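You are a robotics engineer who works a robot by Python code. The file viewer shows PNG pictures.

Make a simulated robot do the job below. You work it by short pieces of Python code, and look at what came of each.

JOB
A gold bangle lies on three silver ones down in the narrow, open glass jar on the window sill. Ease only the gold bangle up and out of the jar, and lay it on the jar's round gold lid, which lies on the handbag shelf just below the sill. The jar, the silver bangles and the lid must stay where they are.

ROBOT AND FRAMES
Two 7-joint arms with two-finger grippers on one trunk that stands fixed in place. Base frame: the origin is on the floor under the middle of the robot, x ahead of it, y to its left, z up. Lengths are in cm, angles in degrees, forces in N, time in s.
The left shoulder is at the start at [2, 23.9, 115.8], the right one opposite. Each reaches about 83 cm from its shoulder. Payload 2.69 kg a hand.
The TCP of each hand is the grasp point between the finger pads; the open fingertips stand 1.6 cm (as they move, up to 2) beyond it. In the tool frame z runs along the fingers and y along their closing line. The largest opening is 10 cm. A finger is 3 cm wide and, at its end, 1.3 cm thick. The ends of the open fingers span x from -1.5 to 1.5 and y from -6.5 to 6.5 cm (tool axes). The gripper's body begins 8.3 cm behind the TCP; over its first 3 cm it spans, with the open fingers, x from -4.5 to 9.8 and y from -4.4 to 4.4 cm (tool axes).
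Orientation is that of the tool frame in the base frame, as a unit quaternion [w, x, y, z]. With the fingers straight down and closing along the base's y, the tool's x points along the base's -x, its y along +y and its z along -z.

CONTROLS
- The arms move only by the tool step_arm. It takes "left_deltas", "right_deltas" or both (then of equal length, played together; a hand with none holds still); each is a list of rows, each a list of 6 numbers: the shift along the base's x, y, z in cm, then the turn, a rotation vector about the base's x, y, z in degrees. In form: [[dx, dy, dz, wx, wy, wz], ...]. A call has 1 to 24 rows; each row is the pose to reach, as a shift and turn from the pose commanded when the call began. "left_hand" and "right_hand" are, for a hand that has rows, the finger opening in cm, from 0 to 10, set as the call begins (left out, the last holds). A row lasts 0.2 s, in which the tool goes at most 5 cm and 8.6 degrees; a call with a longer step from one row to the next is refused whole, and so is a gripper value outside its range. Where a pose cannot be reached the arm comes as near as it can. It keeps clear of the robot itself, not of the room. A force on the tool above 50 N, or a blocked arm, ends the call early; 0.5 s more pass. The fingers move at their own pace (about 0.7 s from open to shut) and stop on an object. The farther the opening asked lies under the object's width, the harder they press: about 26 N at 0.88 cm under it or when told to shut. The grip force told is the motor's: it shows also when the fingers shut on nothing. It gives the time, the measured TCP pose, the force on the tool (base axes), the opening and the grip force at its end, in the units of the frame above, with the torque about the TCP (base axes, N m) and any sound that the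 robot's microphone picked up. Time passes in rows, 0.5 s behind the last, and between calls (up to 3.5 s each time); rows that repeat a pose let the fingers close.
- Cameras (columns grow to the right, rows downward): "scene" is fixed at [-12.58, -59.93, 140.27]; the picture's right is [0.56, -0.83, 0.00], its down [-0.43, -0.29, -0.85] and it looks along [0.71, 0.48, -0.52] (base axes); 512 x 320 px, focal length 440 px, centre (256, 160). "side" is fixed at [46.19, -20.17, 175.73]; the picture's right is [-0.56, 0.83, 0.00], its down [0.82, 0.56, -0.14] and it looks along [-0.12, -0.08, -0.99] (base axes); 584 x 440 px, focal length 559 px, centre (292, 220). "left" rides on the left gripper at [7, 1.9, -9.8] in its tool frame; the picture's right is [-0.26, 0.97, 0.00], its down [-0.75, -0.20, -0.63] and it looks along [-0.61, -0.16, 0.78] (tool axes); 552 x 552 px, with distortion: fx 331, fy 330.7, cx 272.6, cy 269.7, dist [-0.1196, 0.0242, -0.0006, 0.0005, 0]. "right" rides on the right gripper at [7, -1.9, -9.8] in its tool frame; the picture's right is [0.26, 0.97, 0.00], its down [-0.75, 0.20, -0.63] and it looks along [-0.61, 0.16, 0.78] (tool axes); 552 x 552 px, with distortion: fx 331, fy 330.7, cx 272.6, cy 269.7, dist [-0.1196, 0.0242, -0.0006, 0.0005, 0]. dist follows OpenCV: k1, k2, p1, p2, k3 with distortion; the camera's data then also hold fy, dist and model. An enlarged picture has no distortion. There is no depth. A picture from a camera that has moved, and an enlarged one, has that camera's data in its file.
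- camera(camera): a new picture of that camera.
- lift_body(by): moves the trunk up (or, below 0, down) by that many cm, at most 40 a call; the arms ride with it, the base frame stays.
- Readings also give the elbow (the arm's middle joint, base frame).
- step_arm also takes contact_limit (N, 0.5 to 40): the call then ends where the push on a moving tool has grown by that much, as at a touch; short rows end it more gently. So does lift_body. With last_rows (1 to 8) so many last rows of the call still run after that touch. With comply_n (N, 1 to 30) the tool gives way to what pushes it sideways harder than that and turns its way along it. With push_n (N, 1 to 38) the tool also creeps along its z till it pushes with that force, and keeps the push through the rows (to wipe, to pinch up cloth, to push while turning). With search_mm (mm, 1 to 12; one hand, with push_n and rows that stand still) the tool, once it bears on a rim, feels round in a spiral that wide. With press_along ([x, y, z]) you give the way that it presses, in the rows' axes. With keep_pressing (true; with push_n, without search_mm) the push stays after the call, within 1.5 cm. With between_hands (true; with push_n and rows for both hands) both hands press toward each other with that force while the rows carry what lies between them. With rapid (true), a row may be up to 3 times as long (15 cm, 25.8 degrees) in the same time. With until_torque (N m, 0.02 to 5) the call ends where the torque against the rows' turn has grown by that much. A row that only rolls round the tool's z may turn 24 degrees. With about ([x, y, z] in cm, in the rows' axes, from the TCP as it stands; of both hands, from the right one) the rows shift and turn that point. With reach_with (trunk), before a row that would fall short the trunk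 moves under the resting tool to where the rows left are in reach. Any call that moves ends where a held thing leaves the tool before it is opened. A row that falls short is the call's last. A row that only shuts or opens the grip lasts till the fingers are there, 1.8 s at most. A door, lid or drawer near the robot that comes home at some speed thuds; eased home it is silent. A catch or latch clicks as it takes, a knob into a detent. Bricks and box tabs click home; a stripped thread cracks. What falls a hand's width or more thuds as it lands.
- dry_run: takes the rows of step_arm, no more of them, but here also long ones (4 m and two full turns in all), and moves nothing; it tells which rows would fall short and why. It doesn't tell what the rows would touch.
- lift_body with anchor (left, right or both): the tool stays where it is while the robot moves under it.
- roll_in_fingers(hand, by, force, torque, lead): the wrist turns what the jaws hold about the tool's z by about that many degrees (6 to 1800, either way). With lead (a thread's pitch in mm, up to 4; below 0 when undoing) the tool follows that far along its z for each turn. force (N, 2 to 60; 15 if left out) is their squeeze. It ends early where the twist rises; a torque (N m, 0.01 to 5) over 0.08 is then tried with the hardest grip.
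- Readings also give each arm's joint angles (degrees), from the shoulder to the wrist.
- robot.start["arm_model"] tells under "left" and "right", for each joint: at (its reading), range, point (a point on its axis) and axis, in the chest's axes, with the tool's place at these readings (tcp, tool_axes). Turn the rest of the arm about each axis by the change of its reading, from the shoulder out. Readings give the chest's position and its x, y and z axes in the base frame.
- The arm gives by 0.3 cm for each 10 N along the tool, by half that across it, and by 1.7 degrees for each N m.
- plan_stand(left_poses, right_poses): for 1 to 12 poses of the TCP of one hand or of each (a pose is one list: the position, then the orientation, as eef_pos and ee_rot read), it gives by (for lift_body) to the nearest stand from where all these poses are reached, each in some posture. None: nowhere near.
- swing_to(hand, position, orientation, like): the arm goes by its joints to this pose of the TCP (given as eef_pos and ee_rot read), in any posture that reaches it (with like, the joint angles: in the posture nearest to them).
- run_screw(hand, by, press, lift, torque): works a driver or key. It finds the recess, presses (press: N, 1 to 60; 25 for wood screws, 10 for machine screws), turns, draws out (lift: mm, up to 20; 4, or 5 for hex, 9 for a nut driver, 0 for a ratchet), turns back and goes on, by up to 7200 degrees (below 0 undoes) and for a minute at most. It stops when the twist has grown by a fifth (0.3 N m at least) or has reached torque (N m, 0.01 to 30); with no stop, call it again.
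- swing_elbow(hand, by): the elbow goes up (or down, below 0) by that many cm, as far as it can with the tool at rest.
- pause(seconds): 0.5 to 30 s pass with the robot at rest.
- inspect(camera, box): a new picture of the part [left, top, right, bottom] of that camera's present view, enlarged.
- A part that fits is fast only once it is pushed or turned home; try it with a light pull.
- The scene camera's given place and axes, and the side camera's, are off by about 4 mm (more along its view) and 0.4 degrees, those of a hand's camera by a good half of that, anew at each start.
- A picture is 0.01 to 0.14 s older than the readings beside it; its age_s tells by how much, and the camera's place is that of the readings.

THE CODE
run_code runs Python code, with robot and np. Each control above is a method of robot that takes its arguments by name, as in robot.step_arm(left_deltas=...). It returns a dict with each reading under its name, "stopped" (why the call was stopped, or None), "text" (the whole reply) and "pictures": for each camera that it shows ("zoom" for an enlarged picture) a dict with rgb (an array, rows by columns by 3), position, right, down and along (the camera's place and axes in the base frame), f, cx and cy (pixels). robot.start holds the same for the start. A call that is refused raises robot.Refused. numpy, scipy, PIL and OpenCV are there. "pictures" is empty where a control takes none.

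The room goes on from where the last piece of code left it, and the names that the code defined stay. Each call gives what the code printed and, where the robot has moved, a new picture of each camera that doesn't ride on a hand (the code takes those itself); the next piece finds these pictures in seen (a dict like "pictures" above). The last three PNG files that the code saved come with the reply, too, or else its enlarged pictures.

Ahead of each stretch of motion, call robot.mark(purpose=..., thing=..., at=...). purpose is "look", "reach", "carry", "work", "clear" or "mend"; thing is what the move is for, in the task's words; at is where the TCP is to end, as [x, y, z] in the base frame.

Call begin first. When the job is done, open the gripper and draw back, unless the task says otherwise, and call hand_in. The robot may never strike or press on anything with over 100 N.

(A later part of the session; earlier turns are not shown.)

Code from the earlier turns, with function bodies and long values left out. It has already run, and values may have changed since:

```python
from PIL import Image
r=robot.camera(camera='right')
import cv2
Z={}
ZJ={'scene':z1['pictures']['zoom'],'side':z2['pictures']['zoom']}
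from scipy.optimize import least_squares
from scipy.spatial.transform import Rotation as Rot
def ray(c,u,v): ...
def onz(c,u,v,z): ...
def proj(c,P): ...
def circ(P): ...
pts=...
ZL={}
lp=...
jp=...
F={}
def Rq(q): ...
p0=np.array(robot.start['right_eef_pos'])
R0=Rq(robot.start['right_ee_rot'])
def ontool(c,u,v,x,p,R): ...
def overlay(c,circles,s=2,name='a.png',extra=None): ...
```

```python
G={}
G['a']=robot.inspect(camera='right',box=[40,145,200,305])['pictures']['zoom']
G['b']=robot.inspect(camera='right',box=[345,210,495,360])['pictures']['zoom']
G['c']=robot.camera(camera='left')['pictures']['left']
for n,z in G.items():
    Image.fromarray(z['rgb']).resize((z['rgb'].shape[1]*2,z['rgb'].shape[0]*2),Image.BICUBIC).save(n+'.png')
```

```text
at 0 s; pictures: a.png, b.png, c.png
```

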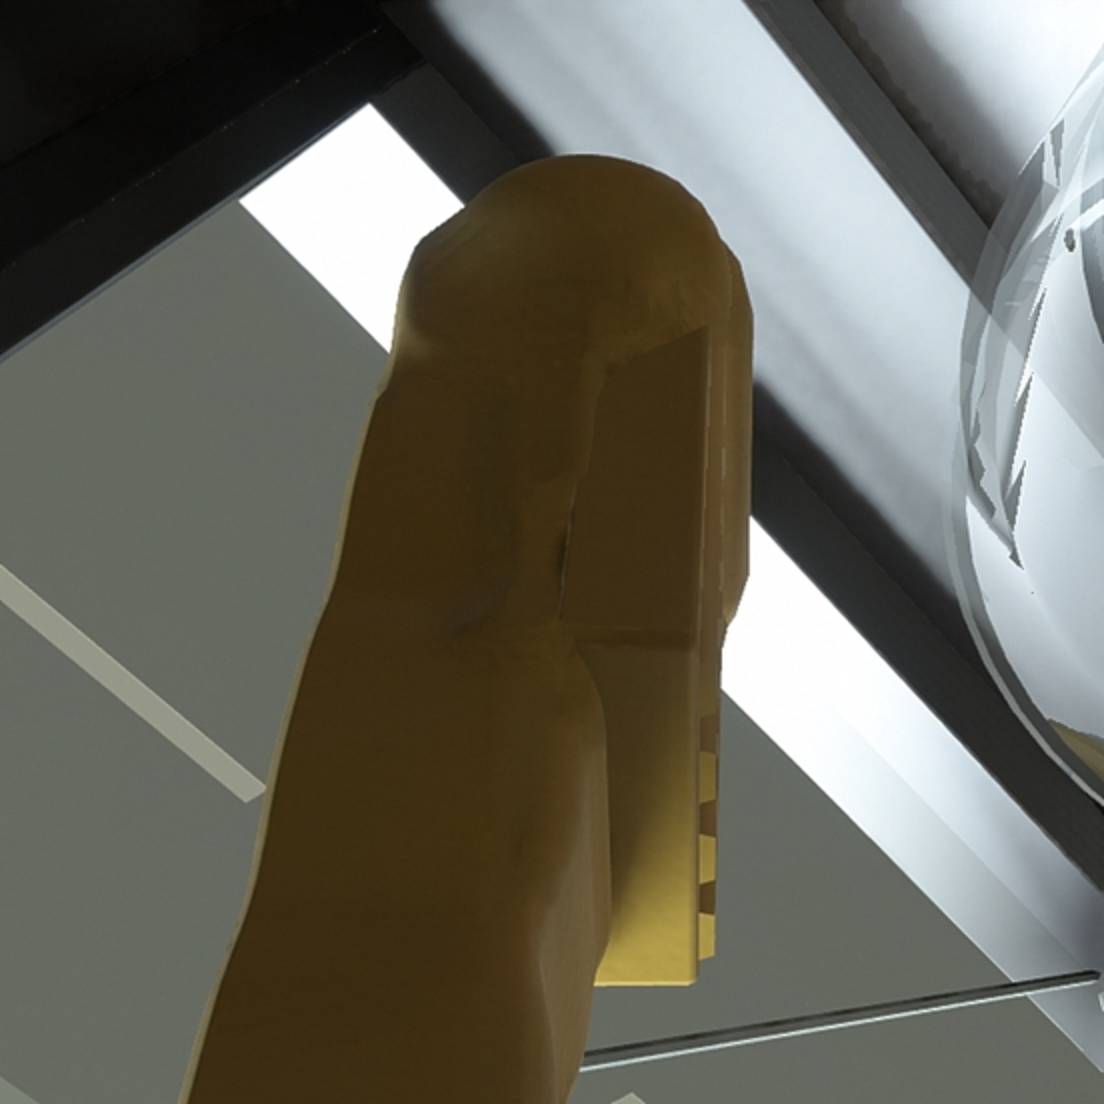

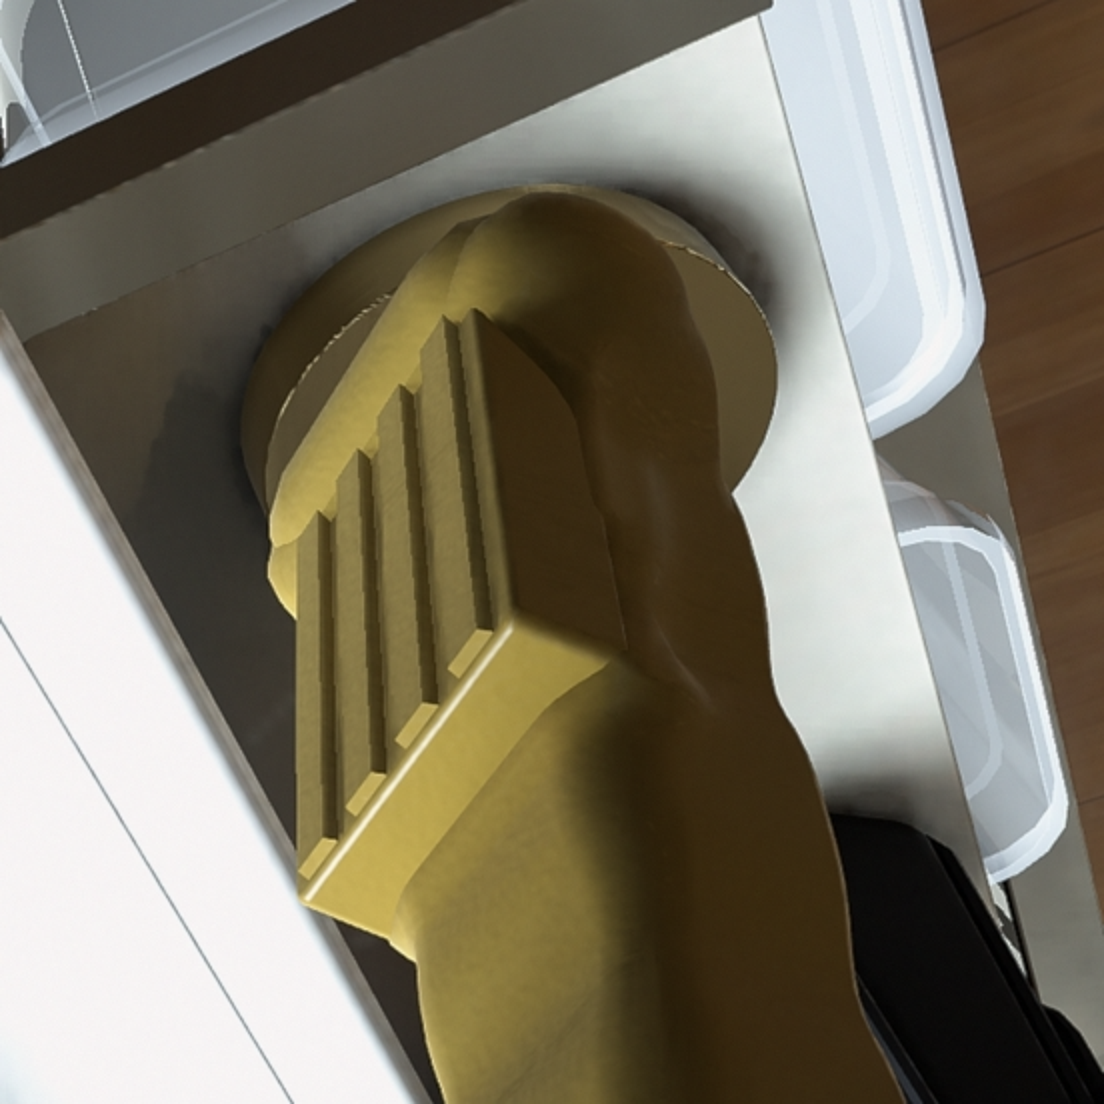

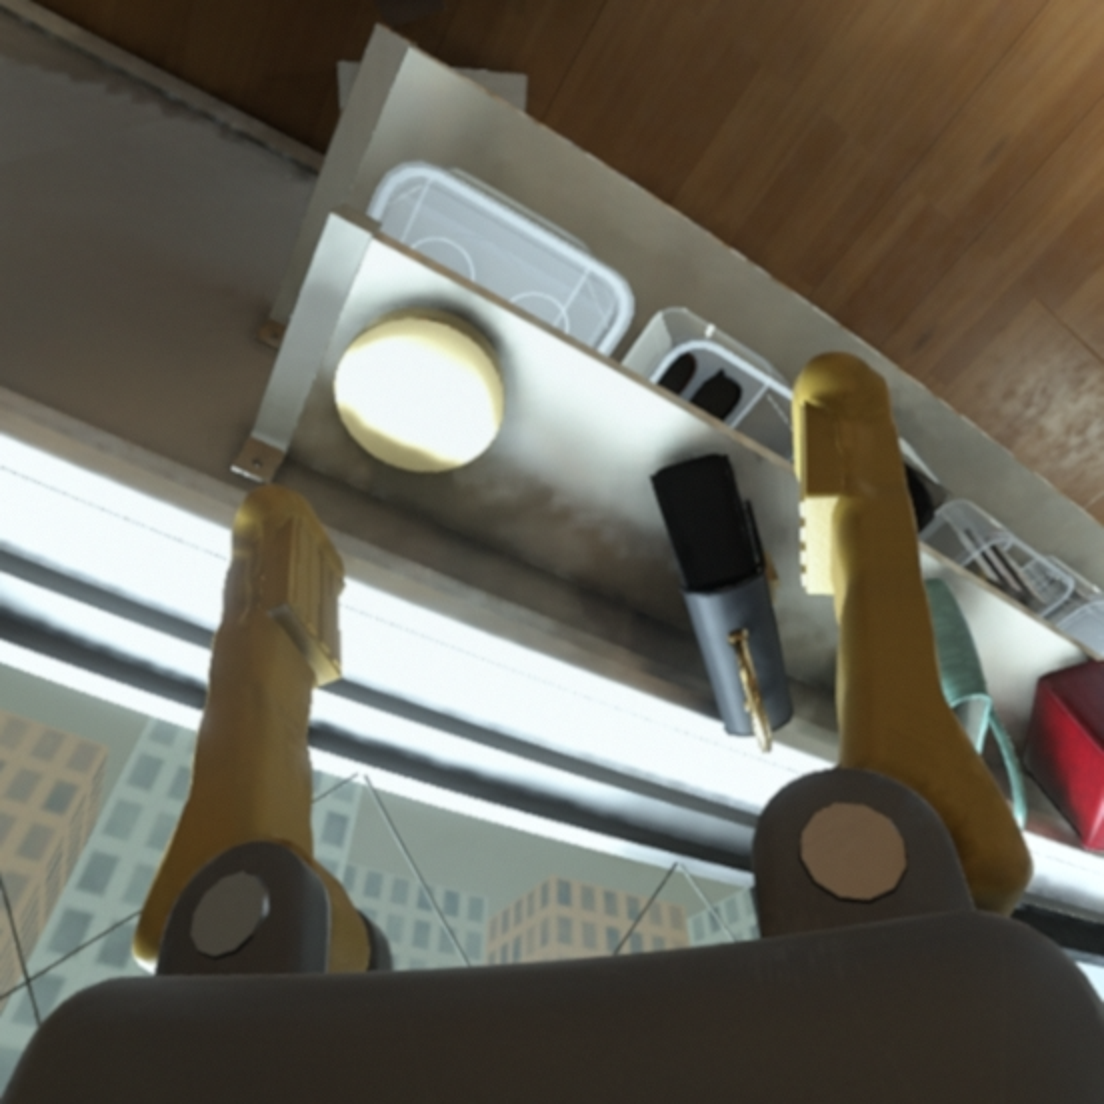

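```python
pl0=np.array(robot.start['left_eef_pos']);Rl0=Rq(robot.start['left_ee_rot'])
Rfull=r['pictures']['right']
def corr(c,e):
    # e: shift (cam axes), turn (cam axes, deg)
    M=np.c_[c['right'],c['down'],c['along']]
    M2=M@Rot.from_rotvec(np.radians(e[3:6])).as_matrix()
    d=dict(c);d['position']=c['position']+M@e[:3];d['right'],d['down'],d['along']=M2.T;return d
# point obs: cam, pic, (u,v), feature, sx, sy, pose, sigma_px
PR=(p0,R0);PL=(pl0,Rl0)
PO=[('right',G['a'],(585/2,300/2),'ball',1,-1,PR,3),('right',G['b'],(565/2,315/2),'ball',1,1,PR,4),
('scene',F['a'],(392/3,628/3),'ball',1,1,PR,1),('scene',F['a'],(1070/3,836/3),'ball',1,-1,PR,1),
('side',F['c'],(1003/3,1052/3),'ball',-1,1,PR,2),('side',F['c'],(1140/3,866/3),'ball',1,1,PR,2),
('right',G['a'],(697/2,640/2),'pad',1,-1,PR,3),('right',G['b'],(512/2,620/2),'pad',1,1,PR,3),('right',G['a'],(697/2,983/2),'pad',-1,-1,PR,3),('right',G['b'],(302/2,903/2),'pad',-1,1,PR,3),
('scene',F['a'],(478/3,500/3),'pad',1,1,PR,1),('scene',F['a'],(533/3,455/3),'pad',-1,1,PR,1),('scene',F['a'],(1010/3,643/3),'pad',1,-1,PR,1),('side',F['c'],(745/3,843/3),'pad',-1,1,PR,2),
('right',Rfull,(100,434),'piv',1,-1,PR,1.5),('right',Rfull,(460,470),'piv',1,1,PR,1.5),('scene',F['a'],(579/3,210/3),'piv',1,1,PR,1),('scene',F['a'],(993/3,301/3),'piv',1,-1,PR,1),
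('scene',F['b'],(501/3,211/3),'piv',1,1,PL,1),('scene',F['b'],(804/3,273/3),'piv',1,-1,PL,1),('scene',F['b'],(503/3,528/3),'pad',1,1,PL,1),('scene',F['b'],(594/3,493/3),'pad',-1,1,PL,1),('scene',F['b'],(904/3,624/3),'pad',1,-1,PL,1),('scene',F['b'],(997/3,823/3),'ball',1,-1,PL,1),
('left',G['c'],(230/2,914/2),'piv',1,-1,PL,1.5),('left',G['c'],(853/2,850/2),'piv',1,1,PL,1.5),('left',G['c'],(806/2,497/2),'pad',1,1,PL,1.5),('left',G['c'],(808/2,592/2),'pad',-1,1,PL,1.5),('left',G['c'],(289/2,604/2),'pad',1,-1,PL,1.5),('left',G['c'],(340/2,677/2),'pad',-1,-1,PL,1.5)]
CO=[(n,Z[n],np.array(p)/2,'bangle',1.5) for n,p in pts.items()]+[(n,ZL[n],np.array(p)/2,'lid',1.5) for n,p in lp.items()]+[(n,c,np.array(p),'rim',3) for n,(c,p) in jp.items()]
CO.append(('left',G['c'],np.array([(334,390),(348,433),(385,462),(425,472),(470,461),(497,432),(503,400),(345,352)])/2,'lid',1.5))
cams=['scene','side','right','left']
def unpack(x):
    E={n:x[6*i:6*i+6] for i,n in enumerate(cams)}
    Fe={'ball':x[24:27],'pad':x[27:30],'piv':x[30:33]}
    C={'bangle':x[33:37],'lid':x[37:41],'rim':x[41:45]}
    return E,Fe,C
tt=np.linspace(0,2*np.pi,361)
def cres(c,P,uv):
    q=proj(c,P);out=[]
    for w in uv:
        i=np.argmin(((q[:-1]-w)**2).sum(1));d=q[i+1]-q[i-1 if i else -2];d/=np.linalg.norm(d);e=w-q[i];out.append(e[0]*d[1]-e[1]*d[0])
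    return np.array(out)
def res(x):
    E,Fe,C=unpack(x);o=[]
    for n in cams:
        k=1 if n in('scene','side') else .55
        o+=list(E[n]/(k*np.array([.3,.3,.5,.3,.3,.3])))
    for n,c,uv,f,sx,sy,(p,R),s in PO:
        o+=list((proj(corr(c,E[n]),p+R.apply(Fe[f]*[sx,sy,1]))[0]-uv)/s)
    for n,c,uv,f,s in CO:
        a=C[f];o+=list(cres(corr(c,E[n]),np.c_[a[0]+a[3]*np.cos(tt),a[1]+a[3]*np.sin(tt),a[2]+0*tt],uv)/s)
    o+=list((Fe['ball']-[.78,5.72,.88])/ballsig)
    return np.array(o)
x0=np.r_[np.zeros(24),.8,5.7,.9,.9,4.3,-2,1.2,3.2,-7.4,41,-45.6,96.5,3,54,-15.7,80.6,5.9,41,-45.6,101.1,5.4]
for ballsig in (5,.08):
    s=least_squares(res,x0);E,Fe,C=unpack(s.x)
    sd=np.sqrt(np.diag(np.linalg.inv(s.jac.T@s.jac)))
    print(s.cost,len(s.fun))
    for D in (E,Fe,C): print({k:np.round(v,2).tolist() for k,v in D.items()})
    print(np.round(sd[24:],2))
```

```text
41.40005008276299 224
{'scene': [0.1, 0.4, 0.34, 0.12, -0.01, 0.33], 'side': [0.16, -0.19, -0.52, -0.12, 0.22, -0.23], 'right': [-0.1, 0.1, 0.31, 0.22, -0.2, 0.05], 'left': [0.06, -0.12, -0.57, -0.0, 0.0, -0.03]}
{'ball': [0.88, 5.78, 0.63], 'pad': [1.03, 4.3, -2.32], 'piv': [1.22, 3.19, -7.64]}
{'bangle': [40.82, -45.64, 96.23, 2.99], 'lid': [53.82, -15.48, 80.6, 5.91], 'rim': [40.97, -45.65, 100.78, 5.45]}
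[0.02 0.02 0.14 0.01 0.02 0.14 0.04 0.02 0.13 0.04 0.03 0.16 0.01 0.11
 0.07 0.21 0.02 0.04 0.03 0.16 0.02]
43.67747314024094 224
{'scene': [0.09, 0.53, 0.42, 0.1, -0.01, 0.35], 'side': [0.16, -0.18, -0.35, -0.12, 0.23, -0.23], 'right': [-0.1, -0.01, 0.45, 0.24, -0.2, 0.05], 'left': [0.06, -0.23, -0.43, 0.01, 0.01, -0.03]}
{'ball': [0.87, 5.78, 0.82], 'pad': [1.03, 4.3, -2.14], 'piv': [1.22, 3.19, -7.46]}
{'bangle': [40.82, -45.64, 96.04, 2.99], 'lid': [53.82, -15.47, 80.4, 5.91], 'rim': [40.97, -45.65, 100.59, 5.45]}
[0.02 0.02 0.07 0.01 0.02 0.07 0.04 0.02 0.07 0.04 0.03 0.1  0.01 0.11
 0.07 0.15 0.02 0.04 0.03 0.1  0.02]
at 0 s; pictures: none, as the robot has not moved
```

```python
sc=corr(robot.start['pictures']['scene'],E['scene']);sdc=corr(robot.start['pictures']['side'],E['side'])
for z in (90.5,91,91.5):
    print(z,'scene edge',[np.round(onz(sc,u,v,z),1).tolist() for u,v in[(377,319),(290,160),(250,87)]],'side edge',[np.round(onz(sdc,u,v,z),1).tolist() for u,v in[(205,220),(222,330),(240,435)]])
print('reveal',onz(sc,414,319,91),onz(sc,424,277,91))
Rd=Rq([0,0,1,0])
w=np.degrees((Rd*R0.inv()).as_rotvec());print(w)
way=[[40.82,-45.64,105],[40.82,-45.64,96.6],[40.82,-45.64,106],[46,-30,104],[53.8,-15.5,92],[53.8,-15.5,82],[53.8,-15.5,95]]
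print(robot.dry_run(right_deltas=[list(np.array(p)-p0)+list(w) for p in way])['text'])
```

```text
90.5 scene edge [[29.3, -51.3, 90.5], [58.7, -20.9, 90.5], [88.4, 9.9, 90.5]] side edge [[43.5, -37.7, 90.5], [55.6, -25.8, 90.5], [66.5, -14.9, 90.5]]
91 scene edge [[28.9, -51.4, 91.0], [58.0, -21.3, 91.0], [87.4, 9.2, 91.0]] side edge [[43.5, -37.6, 91.0], [55.6, -25.8, 91.0], [66.4, -14.9, 91.0]]
91.5 scene edge [[28.5, -51.5, 91.5], [57.3, -21.7, 91.5], [86.4, 8.5, 91.5]] side edge [[43.5, -37.5, 91.5], [55.5, -25.7, 91.5], [66.3, -14.9, 91.5]]
reveal [ 31.5921577  -55.52421073  91.        ] [ 39.90747404 -54.50409205  91.        ]
[-0.22917181 -1.37503088  0.        ]
every row is in reach
at 0 s; pictures: scene, side
```

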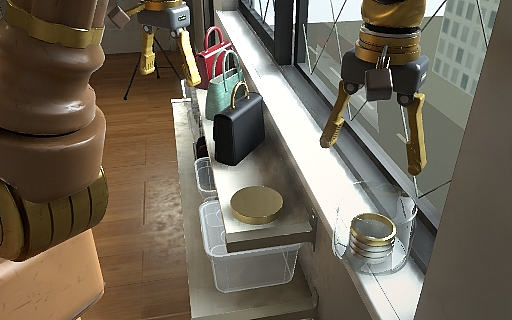

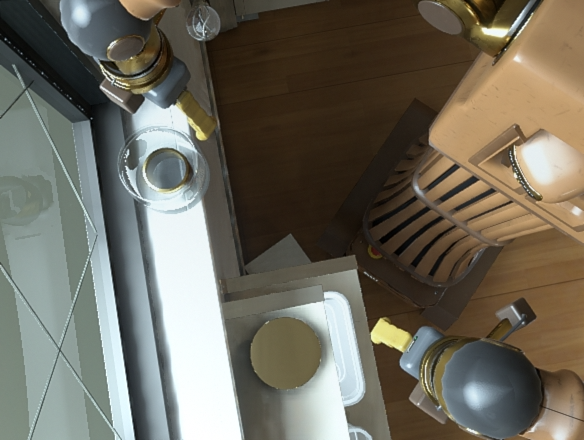

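```python
def bez(P,n):
    P=np.array(P,float);from math import comb
    k=len(P)-1;t=np.linspace(0,1,400)
    c=sum(comb(k,i)*((1-t)**(k-i)*t**i)[:,None]*P[i] for i in range(k+1))
    s=np.r_[0,np.cumsum(np.linalg.norm(np.diff(c,axis=0),axis=1))]
    u=np.arange(1,n+1)/n;u=u*u*(3-2*u)
    return np.array([np.interp(u*s[-1],s,c[:,j]) for j in range(3)]).T,u
T=np.array([40.82,-45.64,99.0])
P,u=bez([p0,[40.82,-45.64,111.5],[40.82,-45.64,108],T],13)
rows=[list(p-p0)+list(w*min(1,a*1.6)) for p,a in zip(P,u)]
robot.mark(purpose='reach',thing='gold bangle',at=[40.8,-45.6,96.6])
m=robot.step_arm(right_deltas=rows,right_hand=1.4)
print(m['text'])
H={}
H['a']=robot.inspect(camera='scene',box=[335,190,415,260])['pictures']['zoom']
H['b']=robot.inspect(camera='right',box=[165,100,385,320])['pictures']['zoom']
for n,z in H.items():
    Image.fromarray(z['rgb']).resize((z['rgb'].shape[1]*2,z['rgb'].shape[0]*2),Image.BICUBIC).save(n+'.png')
```

```text
t: 3.9
left_eef_pos: [42.89, -3.33, 111.78]
left_ee_rot: [-0.001, -0.001, 1.0, 0.0]
left_force: [-0.6, 0.0, 0.4]
left_ft_torque: [-0.01, 0.0, 0.01]
left_grip_width: 9.99
left_finger_force: 0.2
left_joint angles: [120.8, 6.2, 81.0, 82.8, 120.1, 89.0, -106.0]
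left_elbow: [30.15, 24.58, 131.84]
right_eef_pos: [40.37, -45.62, 99.0]
right_ee_rot: [-0.001, 0.0, 1.0, 0.0]
right_force: [-0.5, 0.4, 0.0]
right_ft_torque: [0.0, -0.01, 0.01]
right_grip_width: 1.39
right_finger_force: 0.1
right_joint angles: [151.4, 20.5, -23.2, 104.4, -7.6, -40.7, -24.4]
right_elbow: [18.55, -36.37, 140.64]
right joints allow a turn about the tool's z of: [250.0, -190.0]
trunk travel left (down, up): [-38.4, 30.6]
chest position: [1.92, 0.06, 115.8]
chest axes: [[0.9999, 0.0, -0.0172], [0.0, 1.0, 0.0], [0.0172, 0.0, 0.9999]]
at 4 s; pictures: scene, side, a.png, b.png
```

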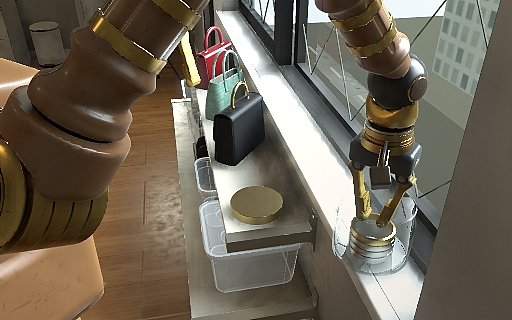

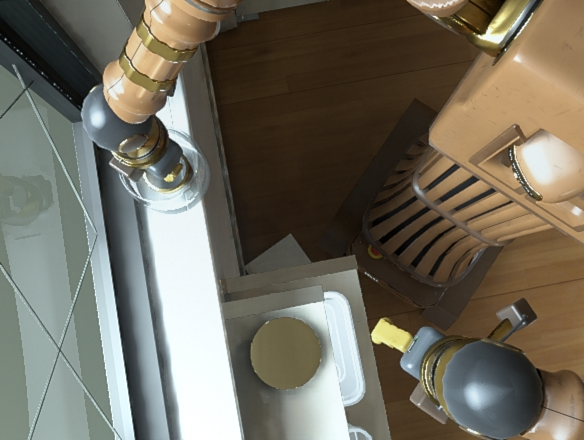

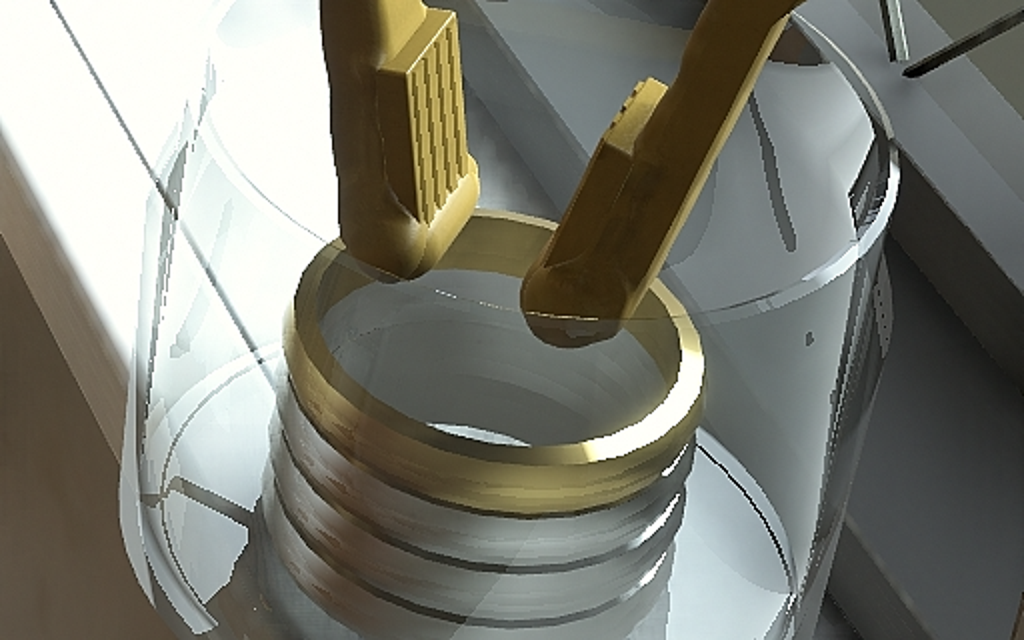

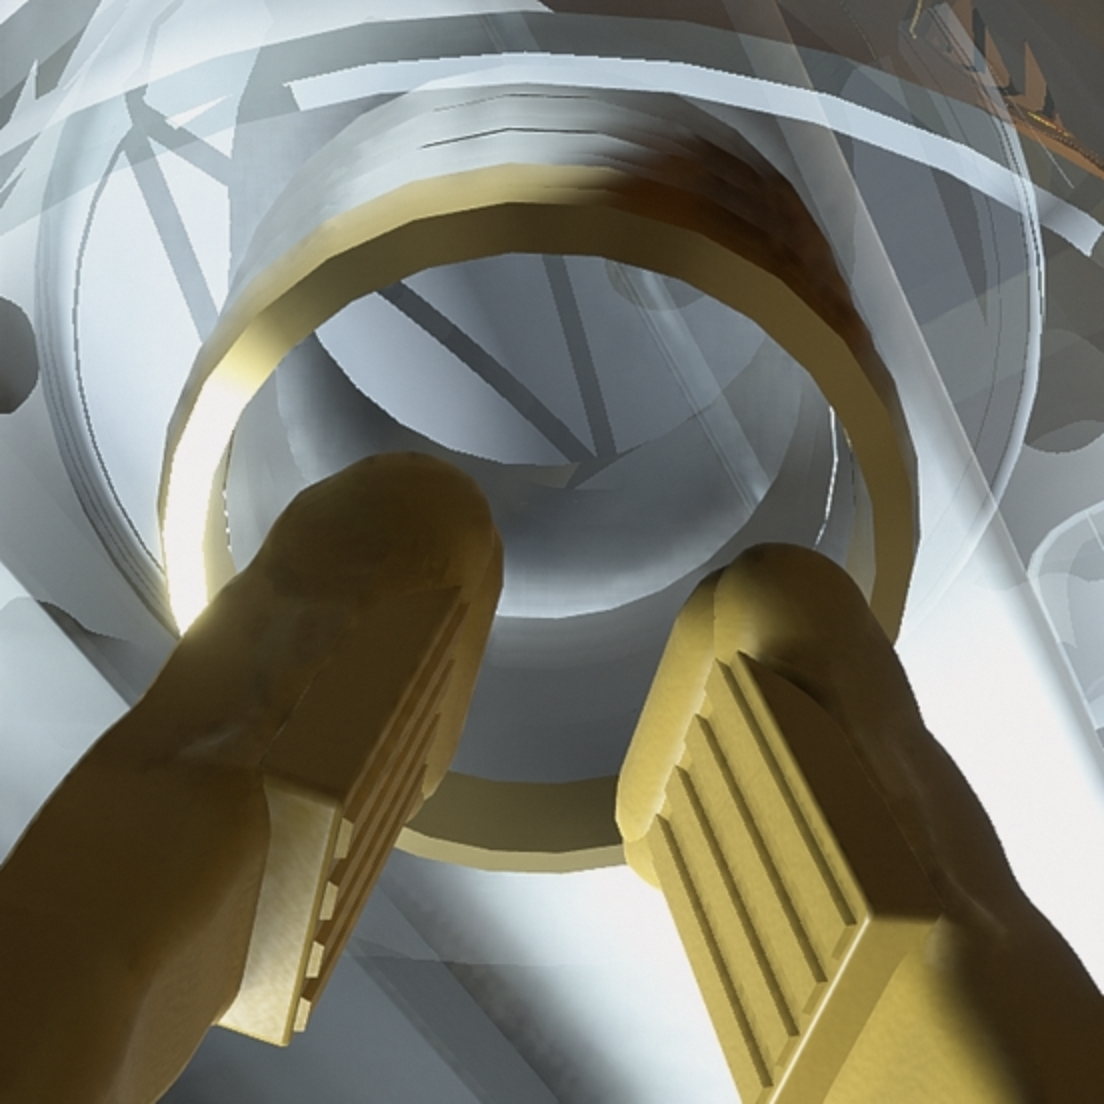

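```python
p1=np.array(m['right_eef_pos']);R1=Rq(m['right_ee_rot']);P1=(p1,R1)
CO.append(('right',H['b'],np.array([(203,540),(215,470),(243,408),(285,352),(350,303),(430,267),(510,253),(600,255),(680,279),(755,323),(815,382),(855,445),(874,520),(875,585),(555,852),(470,848),(405,827),(620,845)])/2,'bangle',1.5))
PO2=[('right',H['b'],(338/2,805/2),'pad',1,-1,P1,2),('right',H['b'],(288/2,1045/2),'pad',-1,-1,P1,2),('right',H['b'],(870/2,918/2),'pad',1,1,P1,2),
('scene',H['a'],(405/2,72/2),'pad',1,1,P1,1.5),('scene',H['a'],(455/2,12/2),'pad',-1,1,P1,1.5),('scene',H['a'],(605/2,143/2),'pad',1,-1,P1,1.5),('scene',H['a'],(650/2,78/2),'pad',-1,-1,P1,1.5),
('right',H['b'],(398/2,552/2),'ball',1,-1,P1,4),('right',H['b'],(788/2,632/2),'ball',1,1,P1,4),('scene',H['a'],(392/2,232/2),'ball',1,1,P1,3),('scene',H['a'],(568/2,298/2),'ball',1,-1,P1,2)]
def fing(Fe,f,ang):
    v=np.array(Fe[f] if isinstance(f,str) else f,float);pv=Fe['piv']*[0,1,1]
    return pv+Rot.from_rotvec([np.radians(ang),0,0]).apply(v-pv)
def res2(x):
    E,Fe,C=unpack(x);o=list(res(x[:45]))
    for n,c,uv,f,sx,sy,(p,R),s_ in PO2:
        o+=list((proj(corr(c,E[n]),p+R.apply(fing(Fe,f,x[45])*[sx,sy,1]))[0]-uv)/s_)
    return np.array(o)
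for ballsig in (5,.08):
    s2=least_squares(res2,np.r_[s.x,28]);E,Fe,C=unpack(s2.x)
    print(s2.cost,len(s2.fun),s2.x[45])
    for D in (E,Fe,C): print({k:np.round(v,2).tolist() for k,v in D.items()})
    print('ball now',fing(Fe,'ball',s2.x[45]),'at grip',fing(Fe,'ball',24.7), 'TCP z for ball at top',C['bangle'][2]+fing(Fe,'ball',24.7)[2])
```

```text
76.80269957749138 264 28.59466965326058
{'scene': [-0.23, 0.14, -0.0, -0.33, 0.18, 0.71], 'side': [-0.01, 0.2, -0.32, 0.19, 0.38, -0.11], 'right': [-0.09, 0.08, 0.46, 0.88, -0.29, 0.15], 'left': [0.07, -0.21, -0.43, 0.23, -0.02, -0.02]}
{'ball': [0.9, 5.8, 0.87], 'pad': [1.01, 4.31, -2.1], 'piv': [1.18, 3.19, -7.44]}
{'bangle': [40.66, -45.72, 95.78, 3.01], 'lid': [53.69, -15.51, 80.02, 5.92], 'rim': [40.86, -45.71, 100.39, 5.46]}
ball now [0.90174346 1.50692773 1.10809865] at grip [0.90174346 2.0915095  1.20282362] TCP z for ball at top 96.98344367279526
78.404702160767 264 28.587614812838883
{'scene': [-0.22, 0.14, 0.01, -0.33, 0.18, 0.7], 'side': [-0.01, 0.18, -0.3, 0.18, 0.38, -0.12], 'right': [-0.09, 0.08, 0.47, 0.88, -0.29, 0.15], 'left': [0.07, -0.21, -0.42, 0.23, -0.02, -0.02]}
{'ball': [0.89, 5.8, 0.88], 'pad': [1.01, 4.31, -2.1], 'piv': [1.17, 3.19, -7.44]}
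{'bangle': [40.67, -45.72, 95.78, 3.01], 'lid': [53.69, -15.51, 80.02, 5.92], 'rim': [40.86, -45.71, 100.38, 5.46]}
ball now [0.89295386 1.50372515 1.11316864] at grip [0.89295386 2.08721367 1.20789851] TCP z for ball at top 96.98561179707143
at 4 s; pictures: none, as the robot has not moved
```

```python
def res3(x):
    E_={'scene':x[:6],'right':x[6:12]};a=x[12:16];o=[]
    for n in E_: o+=list(E_[n]/np.array([.4,.4,.6,.6,.6,.6]))
    for n,c,uv,f,sx,sy,(p,R),s_ in PO2:
        o+=list((proj(corr(c,E_[n]),p+R.apply(fing(Fe,f,x[16])*[sx,sy,1]))[0]-uv)/s_)
    for n,c,uv,f,s_ in (CO[0],CO[-1]):
        o+=list(cres(corr(c,E_[n]),np.c_[a[0]+a[3]*np.cos(tt),a[1]+a[3]*np.sin(tt),a[2]+0*tt],uv)/s_)
    return np.array(o)
s3=least_squares(res3,np.r_[np.zeros(12),C['bangle'],28.6]);print(s3.cost,np.round(s3.x,2),np.round(np.sqrt(np.diag(np.linalg.inv(s3.jac.T@s3.jac)))[12:],2))
```

```text
8.60698411420966 [ 5.000e-02  3.100e-01 -8.000e-02 -2.900e-01 -1.000e-01  2.800e-01
 -1.000e-01 -3.000e-02  3.600e-01  2.700e-01 -3.300e-01  7.000e-02
  4.063e+01 -4.575e+01  9.585e+01  3.010e+00  2.841e+01] [0.08 0.03 0.1  0.03 0.18]
at 4 s; pictures: none, as the robot has not moved
```

```python
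T=np.array([40.65,-45.73,96.47])
P,u=bez([p1,[T[0],T[1],98.3],[T[0],T[1],97.8],T],6)
robot.mark(purpose='reach',thing='gold bangle',at=T.tolist())
m=robot.step_arm(right_deltas=[list(p-p1)+[0,0,0] for p in P],contact_limit=4)
def show(m): print({k:m[k] for k in m if k in('t','stopped') or (k.startswith('right') and 'joint' not in k)}, [l for l in m['text'].split('\n') if not l.startswith(('left','right','chest','trunk','t:'))])
show(m)
if m['stopped'] is None and np.linalg.norm(np.array(m['right_eef_pos'])-T)<.2:
    m=robot.step_arm(right_deltas=[[0]*6],right_hand=3.2);show(m)
def look(boxs=[335,195,415,270],boxr=[150,140,410,400]):
    H={}
    H['a']=robot.inspect(camera='scene',box=boxs)['pictures']['zoom']
    H['b']=robot.inspect(camera='right',box=boxr)['pictures']['zoom']
    for n,z in H.items():
        Image.fromarray(z['rgb']).resize((z['rgb'].shape[1]*2,z['rgb'].shape[0]*2),Image.BICUBIC).save(n+'.png')
    return H
H2=look()
```

```text
{'stopped': None, 't': 5.6, 'right_eef_pos': [40.82, -45.71, 96.54], 'right_ee_rot': [-0.002, 0.0, 1.0, 0.0], 'right_force': [-0.5, 0.3, -0.1], 'right_ft_torque': [0.02, 0.01, -0.01], 'right_grip_width': 1.39, 'right_finger_force': 0.0, 'right_elbow': [20.31, -36.68, 139.28]} []
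{'stopped': None, 't': 10.7, 'right_eef_pos': [40.78, -45.72, 96.53], 'right_ee_rot': [0.001, -0.001, 1.0, 0.004], 'right_force': [1.5, 0.2, -0.2], 'right_mean force': [0.04, -0.1, -0.06], 'right_ft_torque': [-0.08, 0.0, -0.01], 'right_grip_width': 2.36, 'right_finger_force': 0.0, 'right_elbow': [19.79, -37.3, 139.25]} []
at 11 s; pictures: scene, side, a.png, b.png
```

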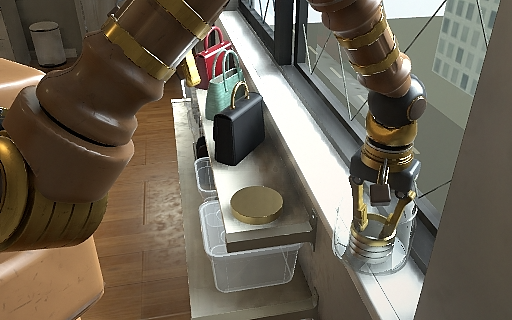

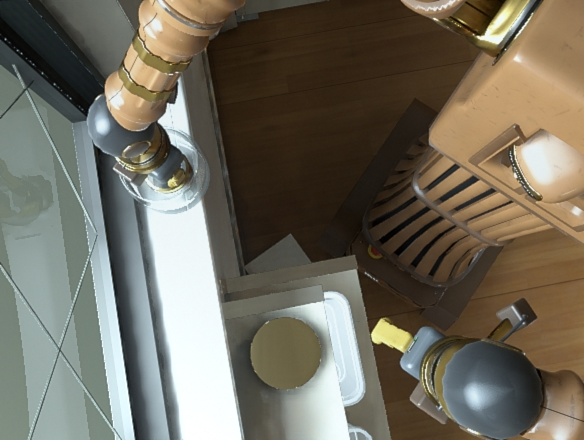

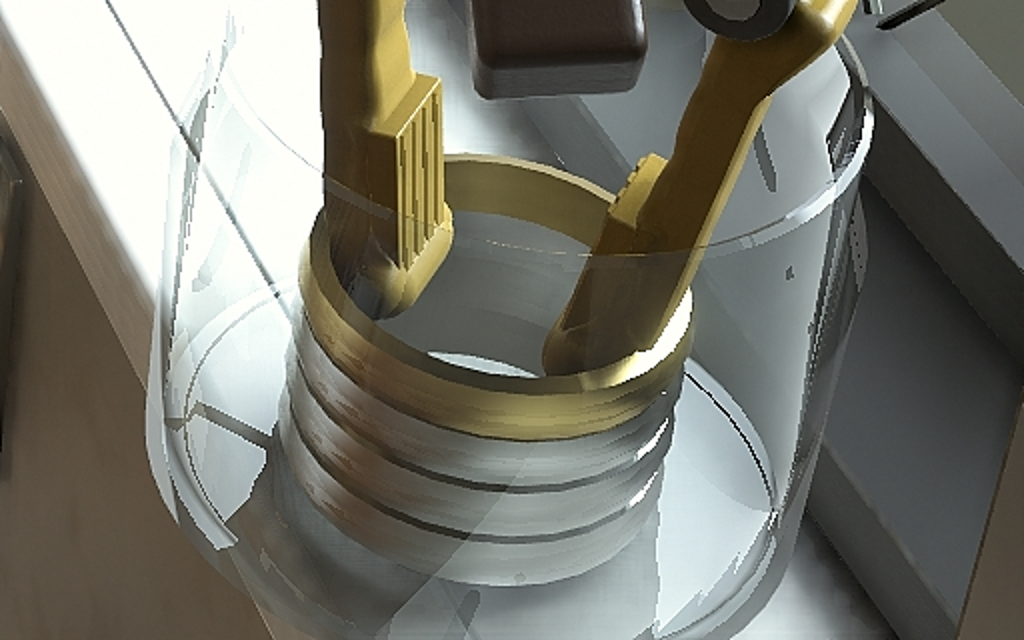

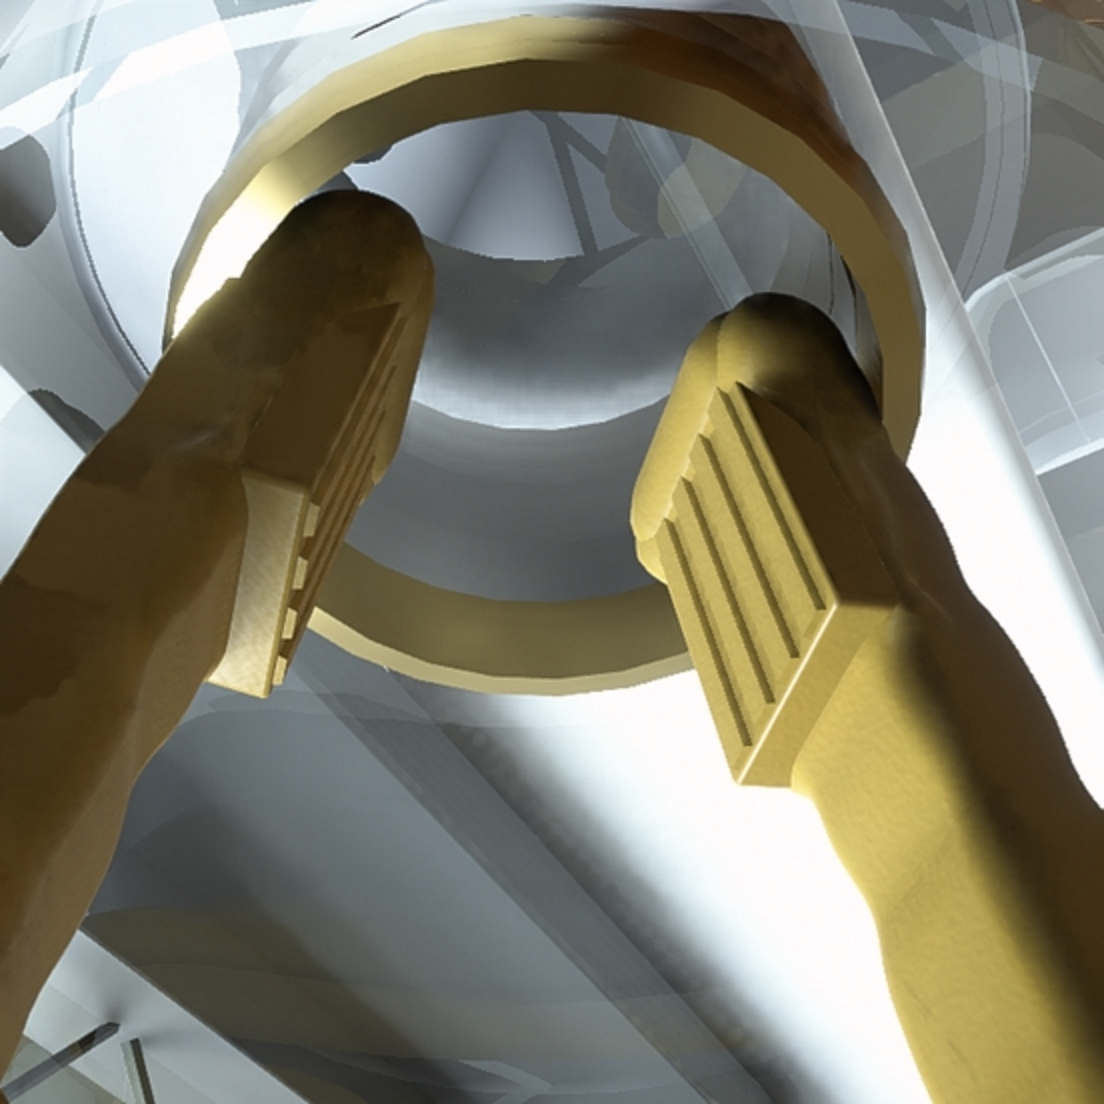

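```python
p2=np.array(m['right_eef_pos']);T=p2+[0,0,2.5]
P,u=bez([p2,T],6)
robot.mark(purpose='carry',thing='gold bangle',at=T.tolist())
m=robot.step_arm(right_deltas=[list(p-p2)+[0,0,0] for p in P]);show(m)
H3=look()
```

```text
{'stopped': None, 't': 12.7, 'right_eef_pos': [40.78, -45.69, 99.03], 'right_ee_rot': [0.002, 0.0, 1.0, 0.004], 'right_force': [0.1, -0.4, 0.1], 'right_ft_torque': [0.0, -0.02, 0.03], 'right_grip_width': 2.36, 'right_finger_force': 0.0, 'right_elbow': [18.88, -36.53, 140.42]} []
at 13 s; pictures: scene, side, a.png, b.png
```

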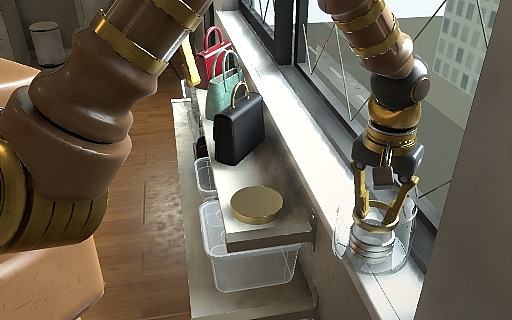

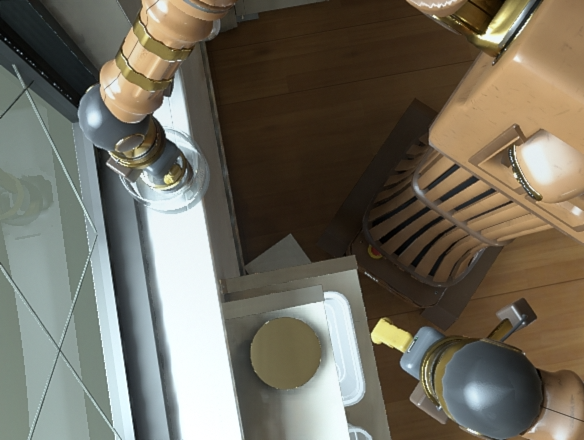

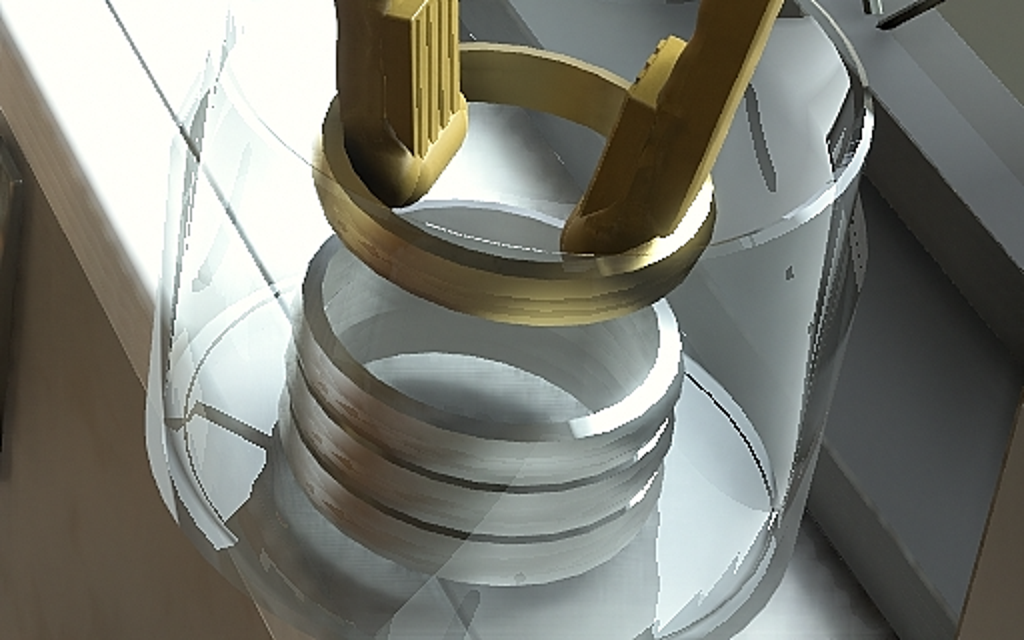

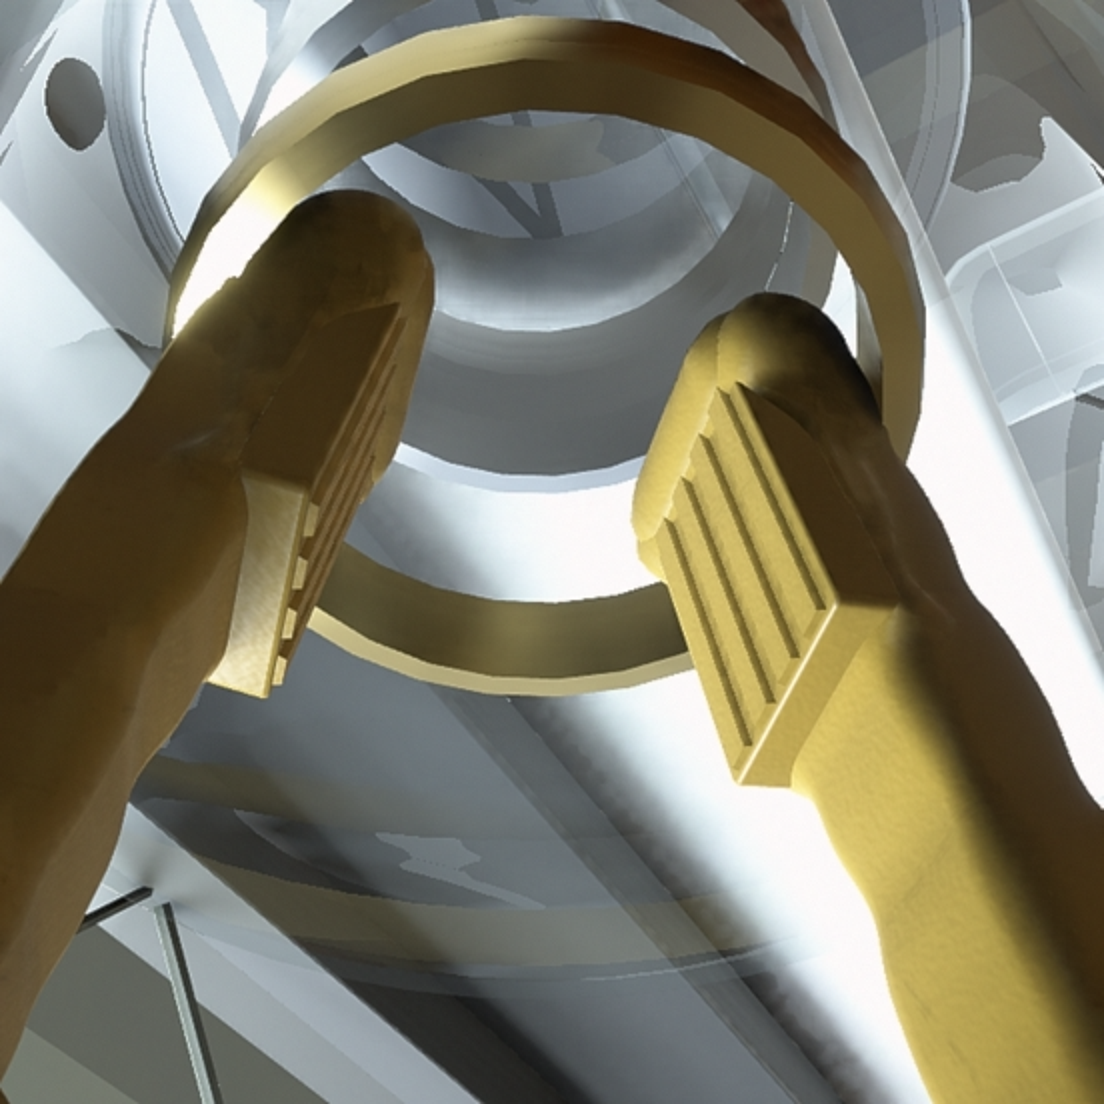

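```python
p3=np.array(m['right_eef_pos']);T=np.array([53.7,-15.5,83.3])
P,u=bez([p3,p3+[0,0,5],p3+[0,0,9],p3+[0,0,12],[53.7,-15.5,108],[53.7,-15.5,96],T],24)
d=np.linalg.norm(P[:,:2]-[40.86,-45.71],axis=1)
print(np.round(np.c_[P,d],1).tolist())
ok=all((dd<0.9) or (dd>11) or z>103.8 for dd,z in zip(d,P[:,2]))
rows=[list(p-p3)+[0,0,0] for p in P]
dr=robot.dry_run(right_deltas=rows)['text'];print(ok,dr)
if ok and 'every row' in dr:
    robot.mark(purpose='carry',thing='gold bangle',at=[53.7,-15.5,82.0])
    m=robot.step_arm(right_deltas=rows);show(m)
    H4=look([220,165,295,235],[60,60,490,490])
```

```text
[[40.8, -45.7, 99.3, 0.1], [40.8, -45.7, 100.1, 0.1], [40.8, -45.7, 101.3, 0.1], [40.8, -45.5, 102.9, 0.2], [41.1, -44.9, 104.8, 0.8], [41.8, -43.3, 106.3, 2.6], [42.8, -41.0, 107.0, 5.1], [43.9, -38.4, 107.2, 7.9], [45.1, -35.7, 107.0, 10.9], [46.3, -32.8, 106.4, 14.0], [47.5, -29.9, 105.5, 17.1], [48.7, -27.1, 104.3, 20.2], [49.9, -24.4, 102.8, 23.1], [50.9, -22.0, 101.0, 25.8], [51.8, -19.8, 98.9, 28.1], [52.6, -18.1, 96.5, 30.0], [53.1, -16.9, 94.0, 31.3], [53.4, -16.2, 91.5, 32.1], [53.6, -15.8, 89.2, 32.6], [53.7, -15.6, 87.2, 32.7], [53.7, -15.5, 85.6, 32.8], [53.7, -15.5, 84.3, 32.8], [53.7, -15.5, 83.6, 32.8], [53.7, -15.5, 83.3, 32.8]]
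True every row is in reach
{'stopped': None, 't': 20.2, 'right_eef_pos': [53.5, -15.46, 83.25], 'right_ee_rot': [0.002, 0.0, 1.0, 0.001], 'right_force': [-0.1, 0.6, -0.2], 'right_ft_torque': [0.01, 0.0, -0.03], 'right_grip_width': 2.36, 'right_finger_force': 0.0, 'right_elbow': [31.53, -17.36, 126.81]} []
at 20 s; pictures: scene, side, a.png, b.png
```

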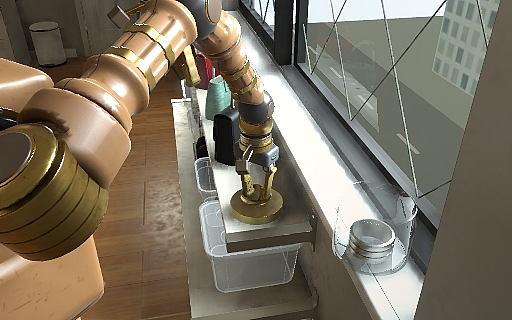

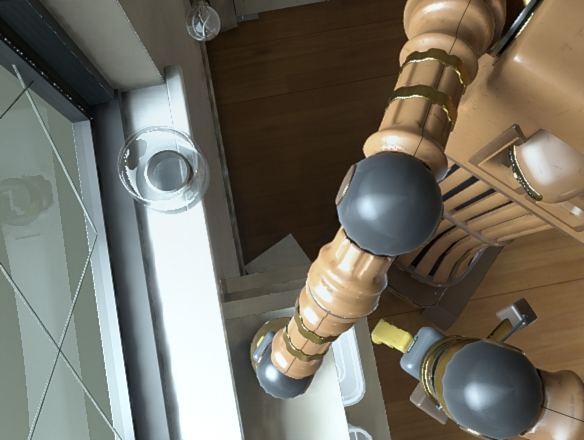

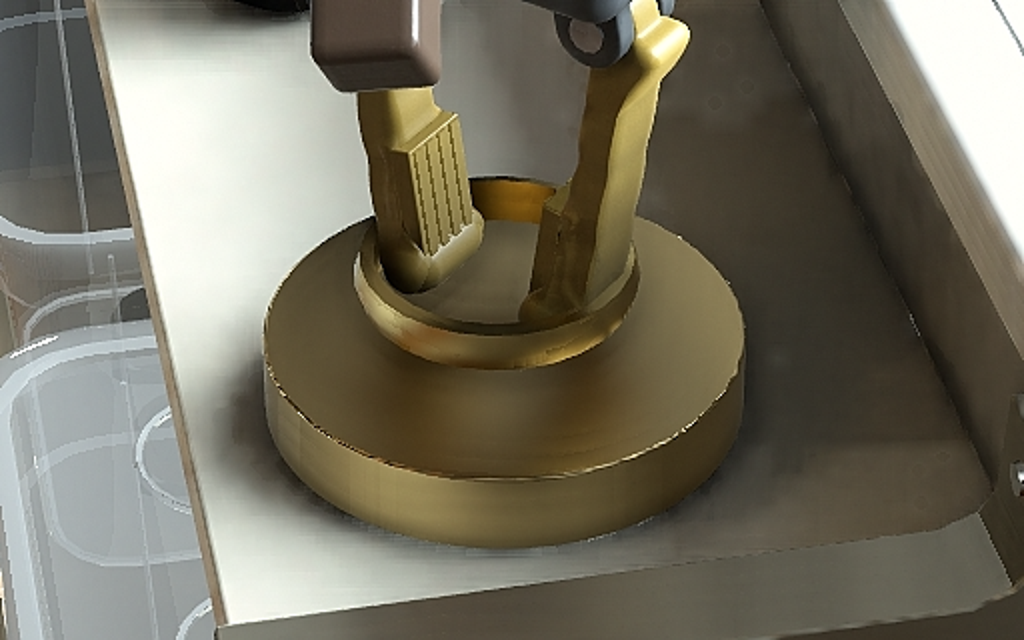

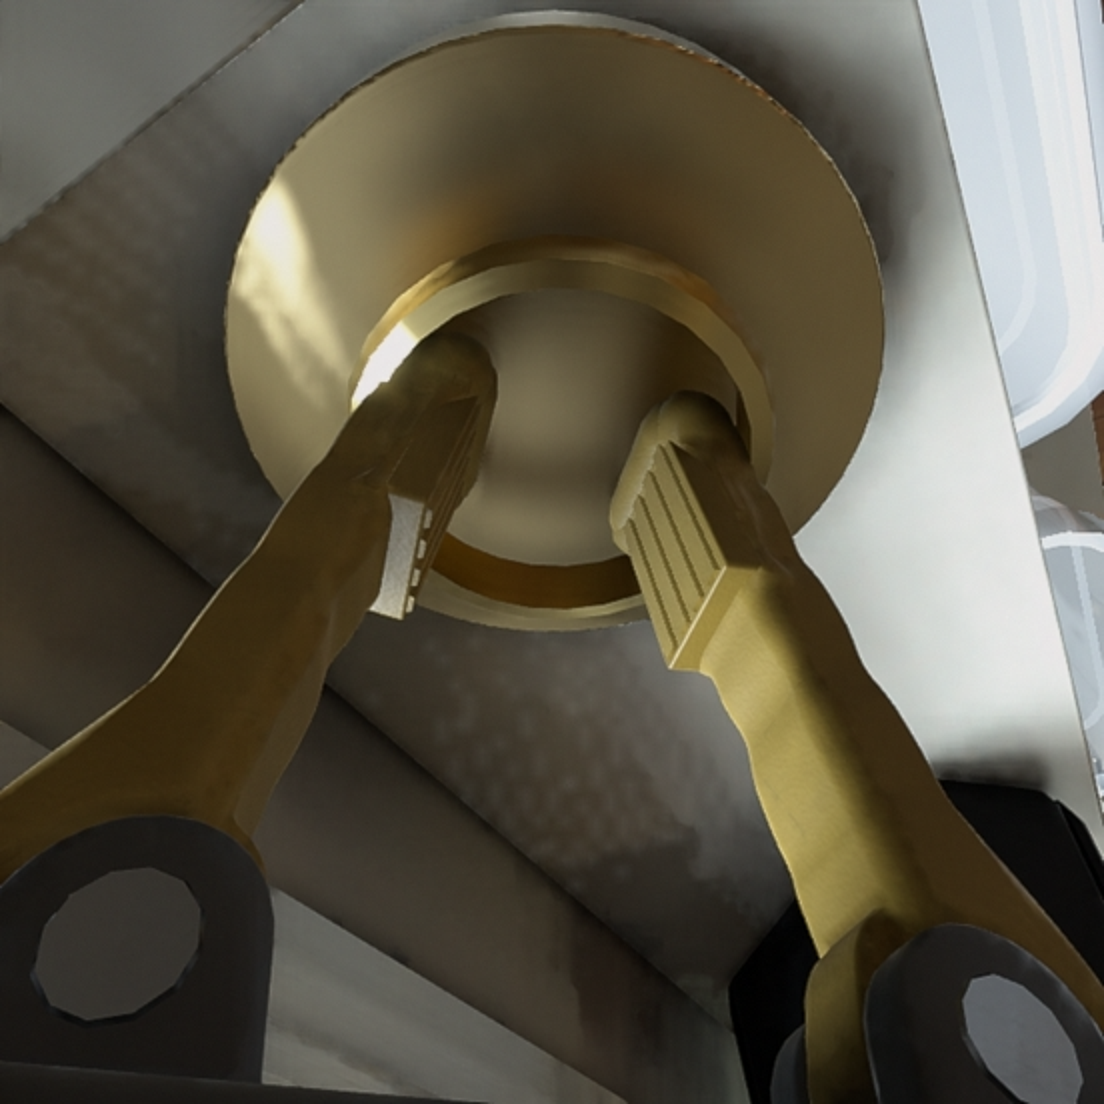

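```python
c=corr(H4['b'],s3.x[6:12])
uv=np.array([(226,340),(238,245),(290,152),(380,72),(470,35),(560,24),(660,43),(760,92),(840,175),(880,270),(882,360),(855,455),(800,530),(280,500),(240,425)])/2
for z in (79.6,80,80.4): print(z,np.round(circ(np.array([onz(c,u,v,z) for u,v in uv])),2))
```

```text
79.6 [ 5.401e+01 -1.557e+01  6.240e+00  2.000e-02]
80 [ 5.379e+01 -1.563e+01  6.050e+00  2.000e-02]
80.4 [ 5.358e+01 -1.569e+01  5.860e+00  2.000e-02]
at 20 s; pictures: none, as the robot has not moved
```

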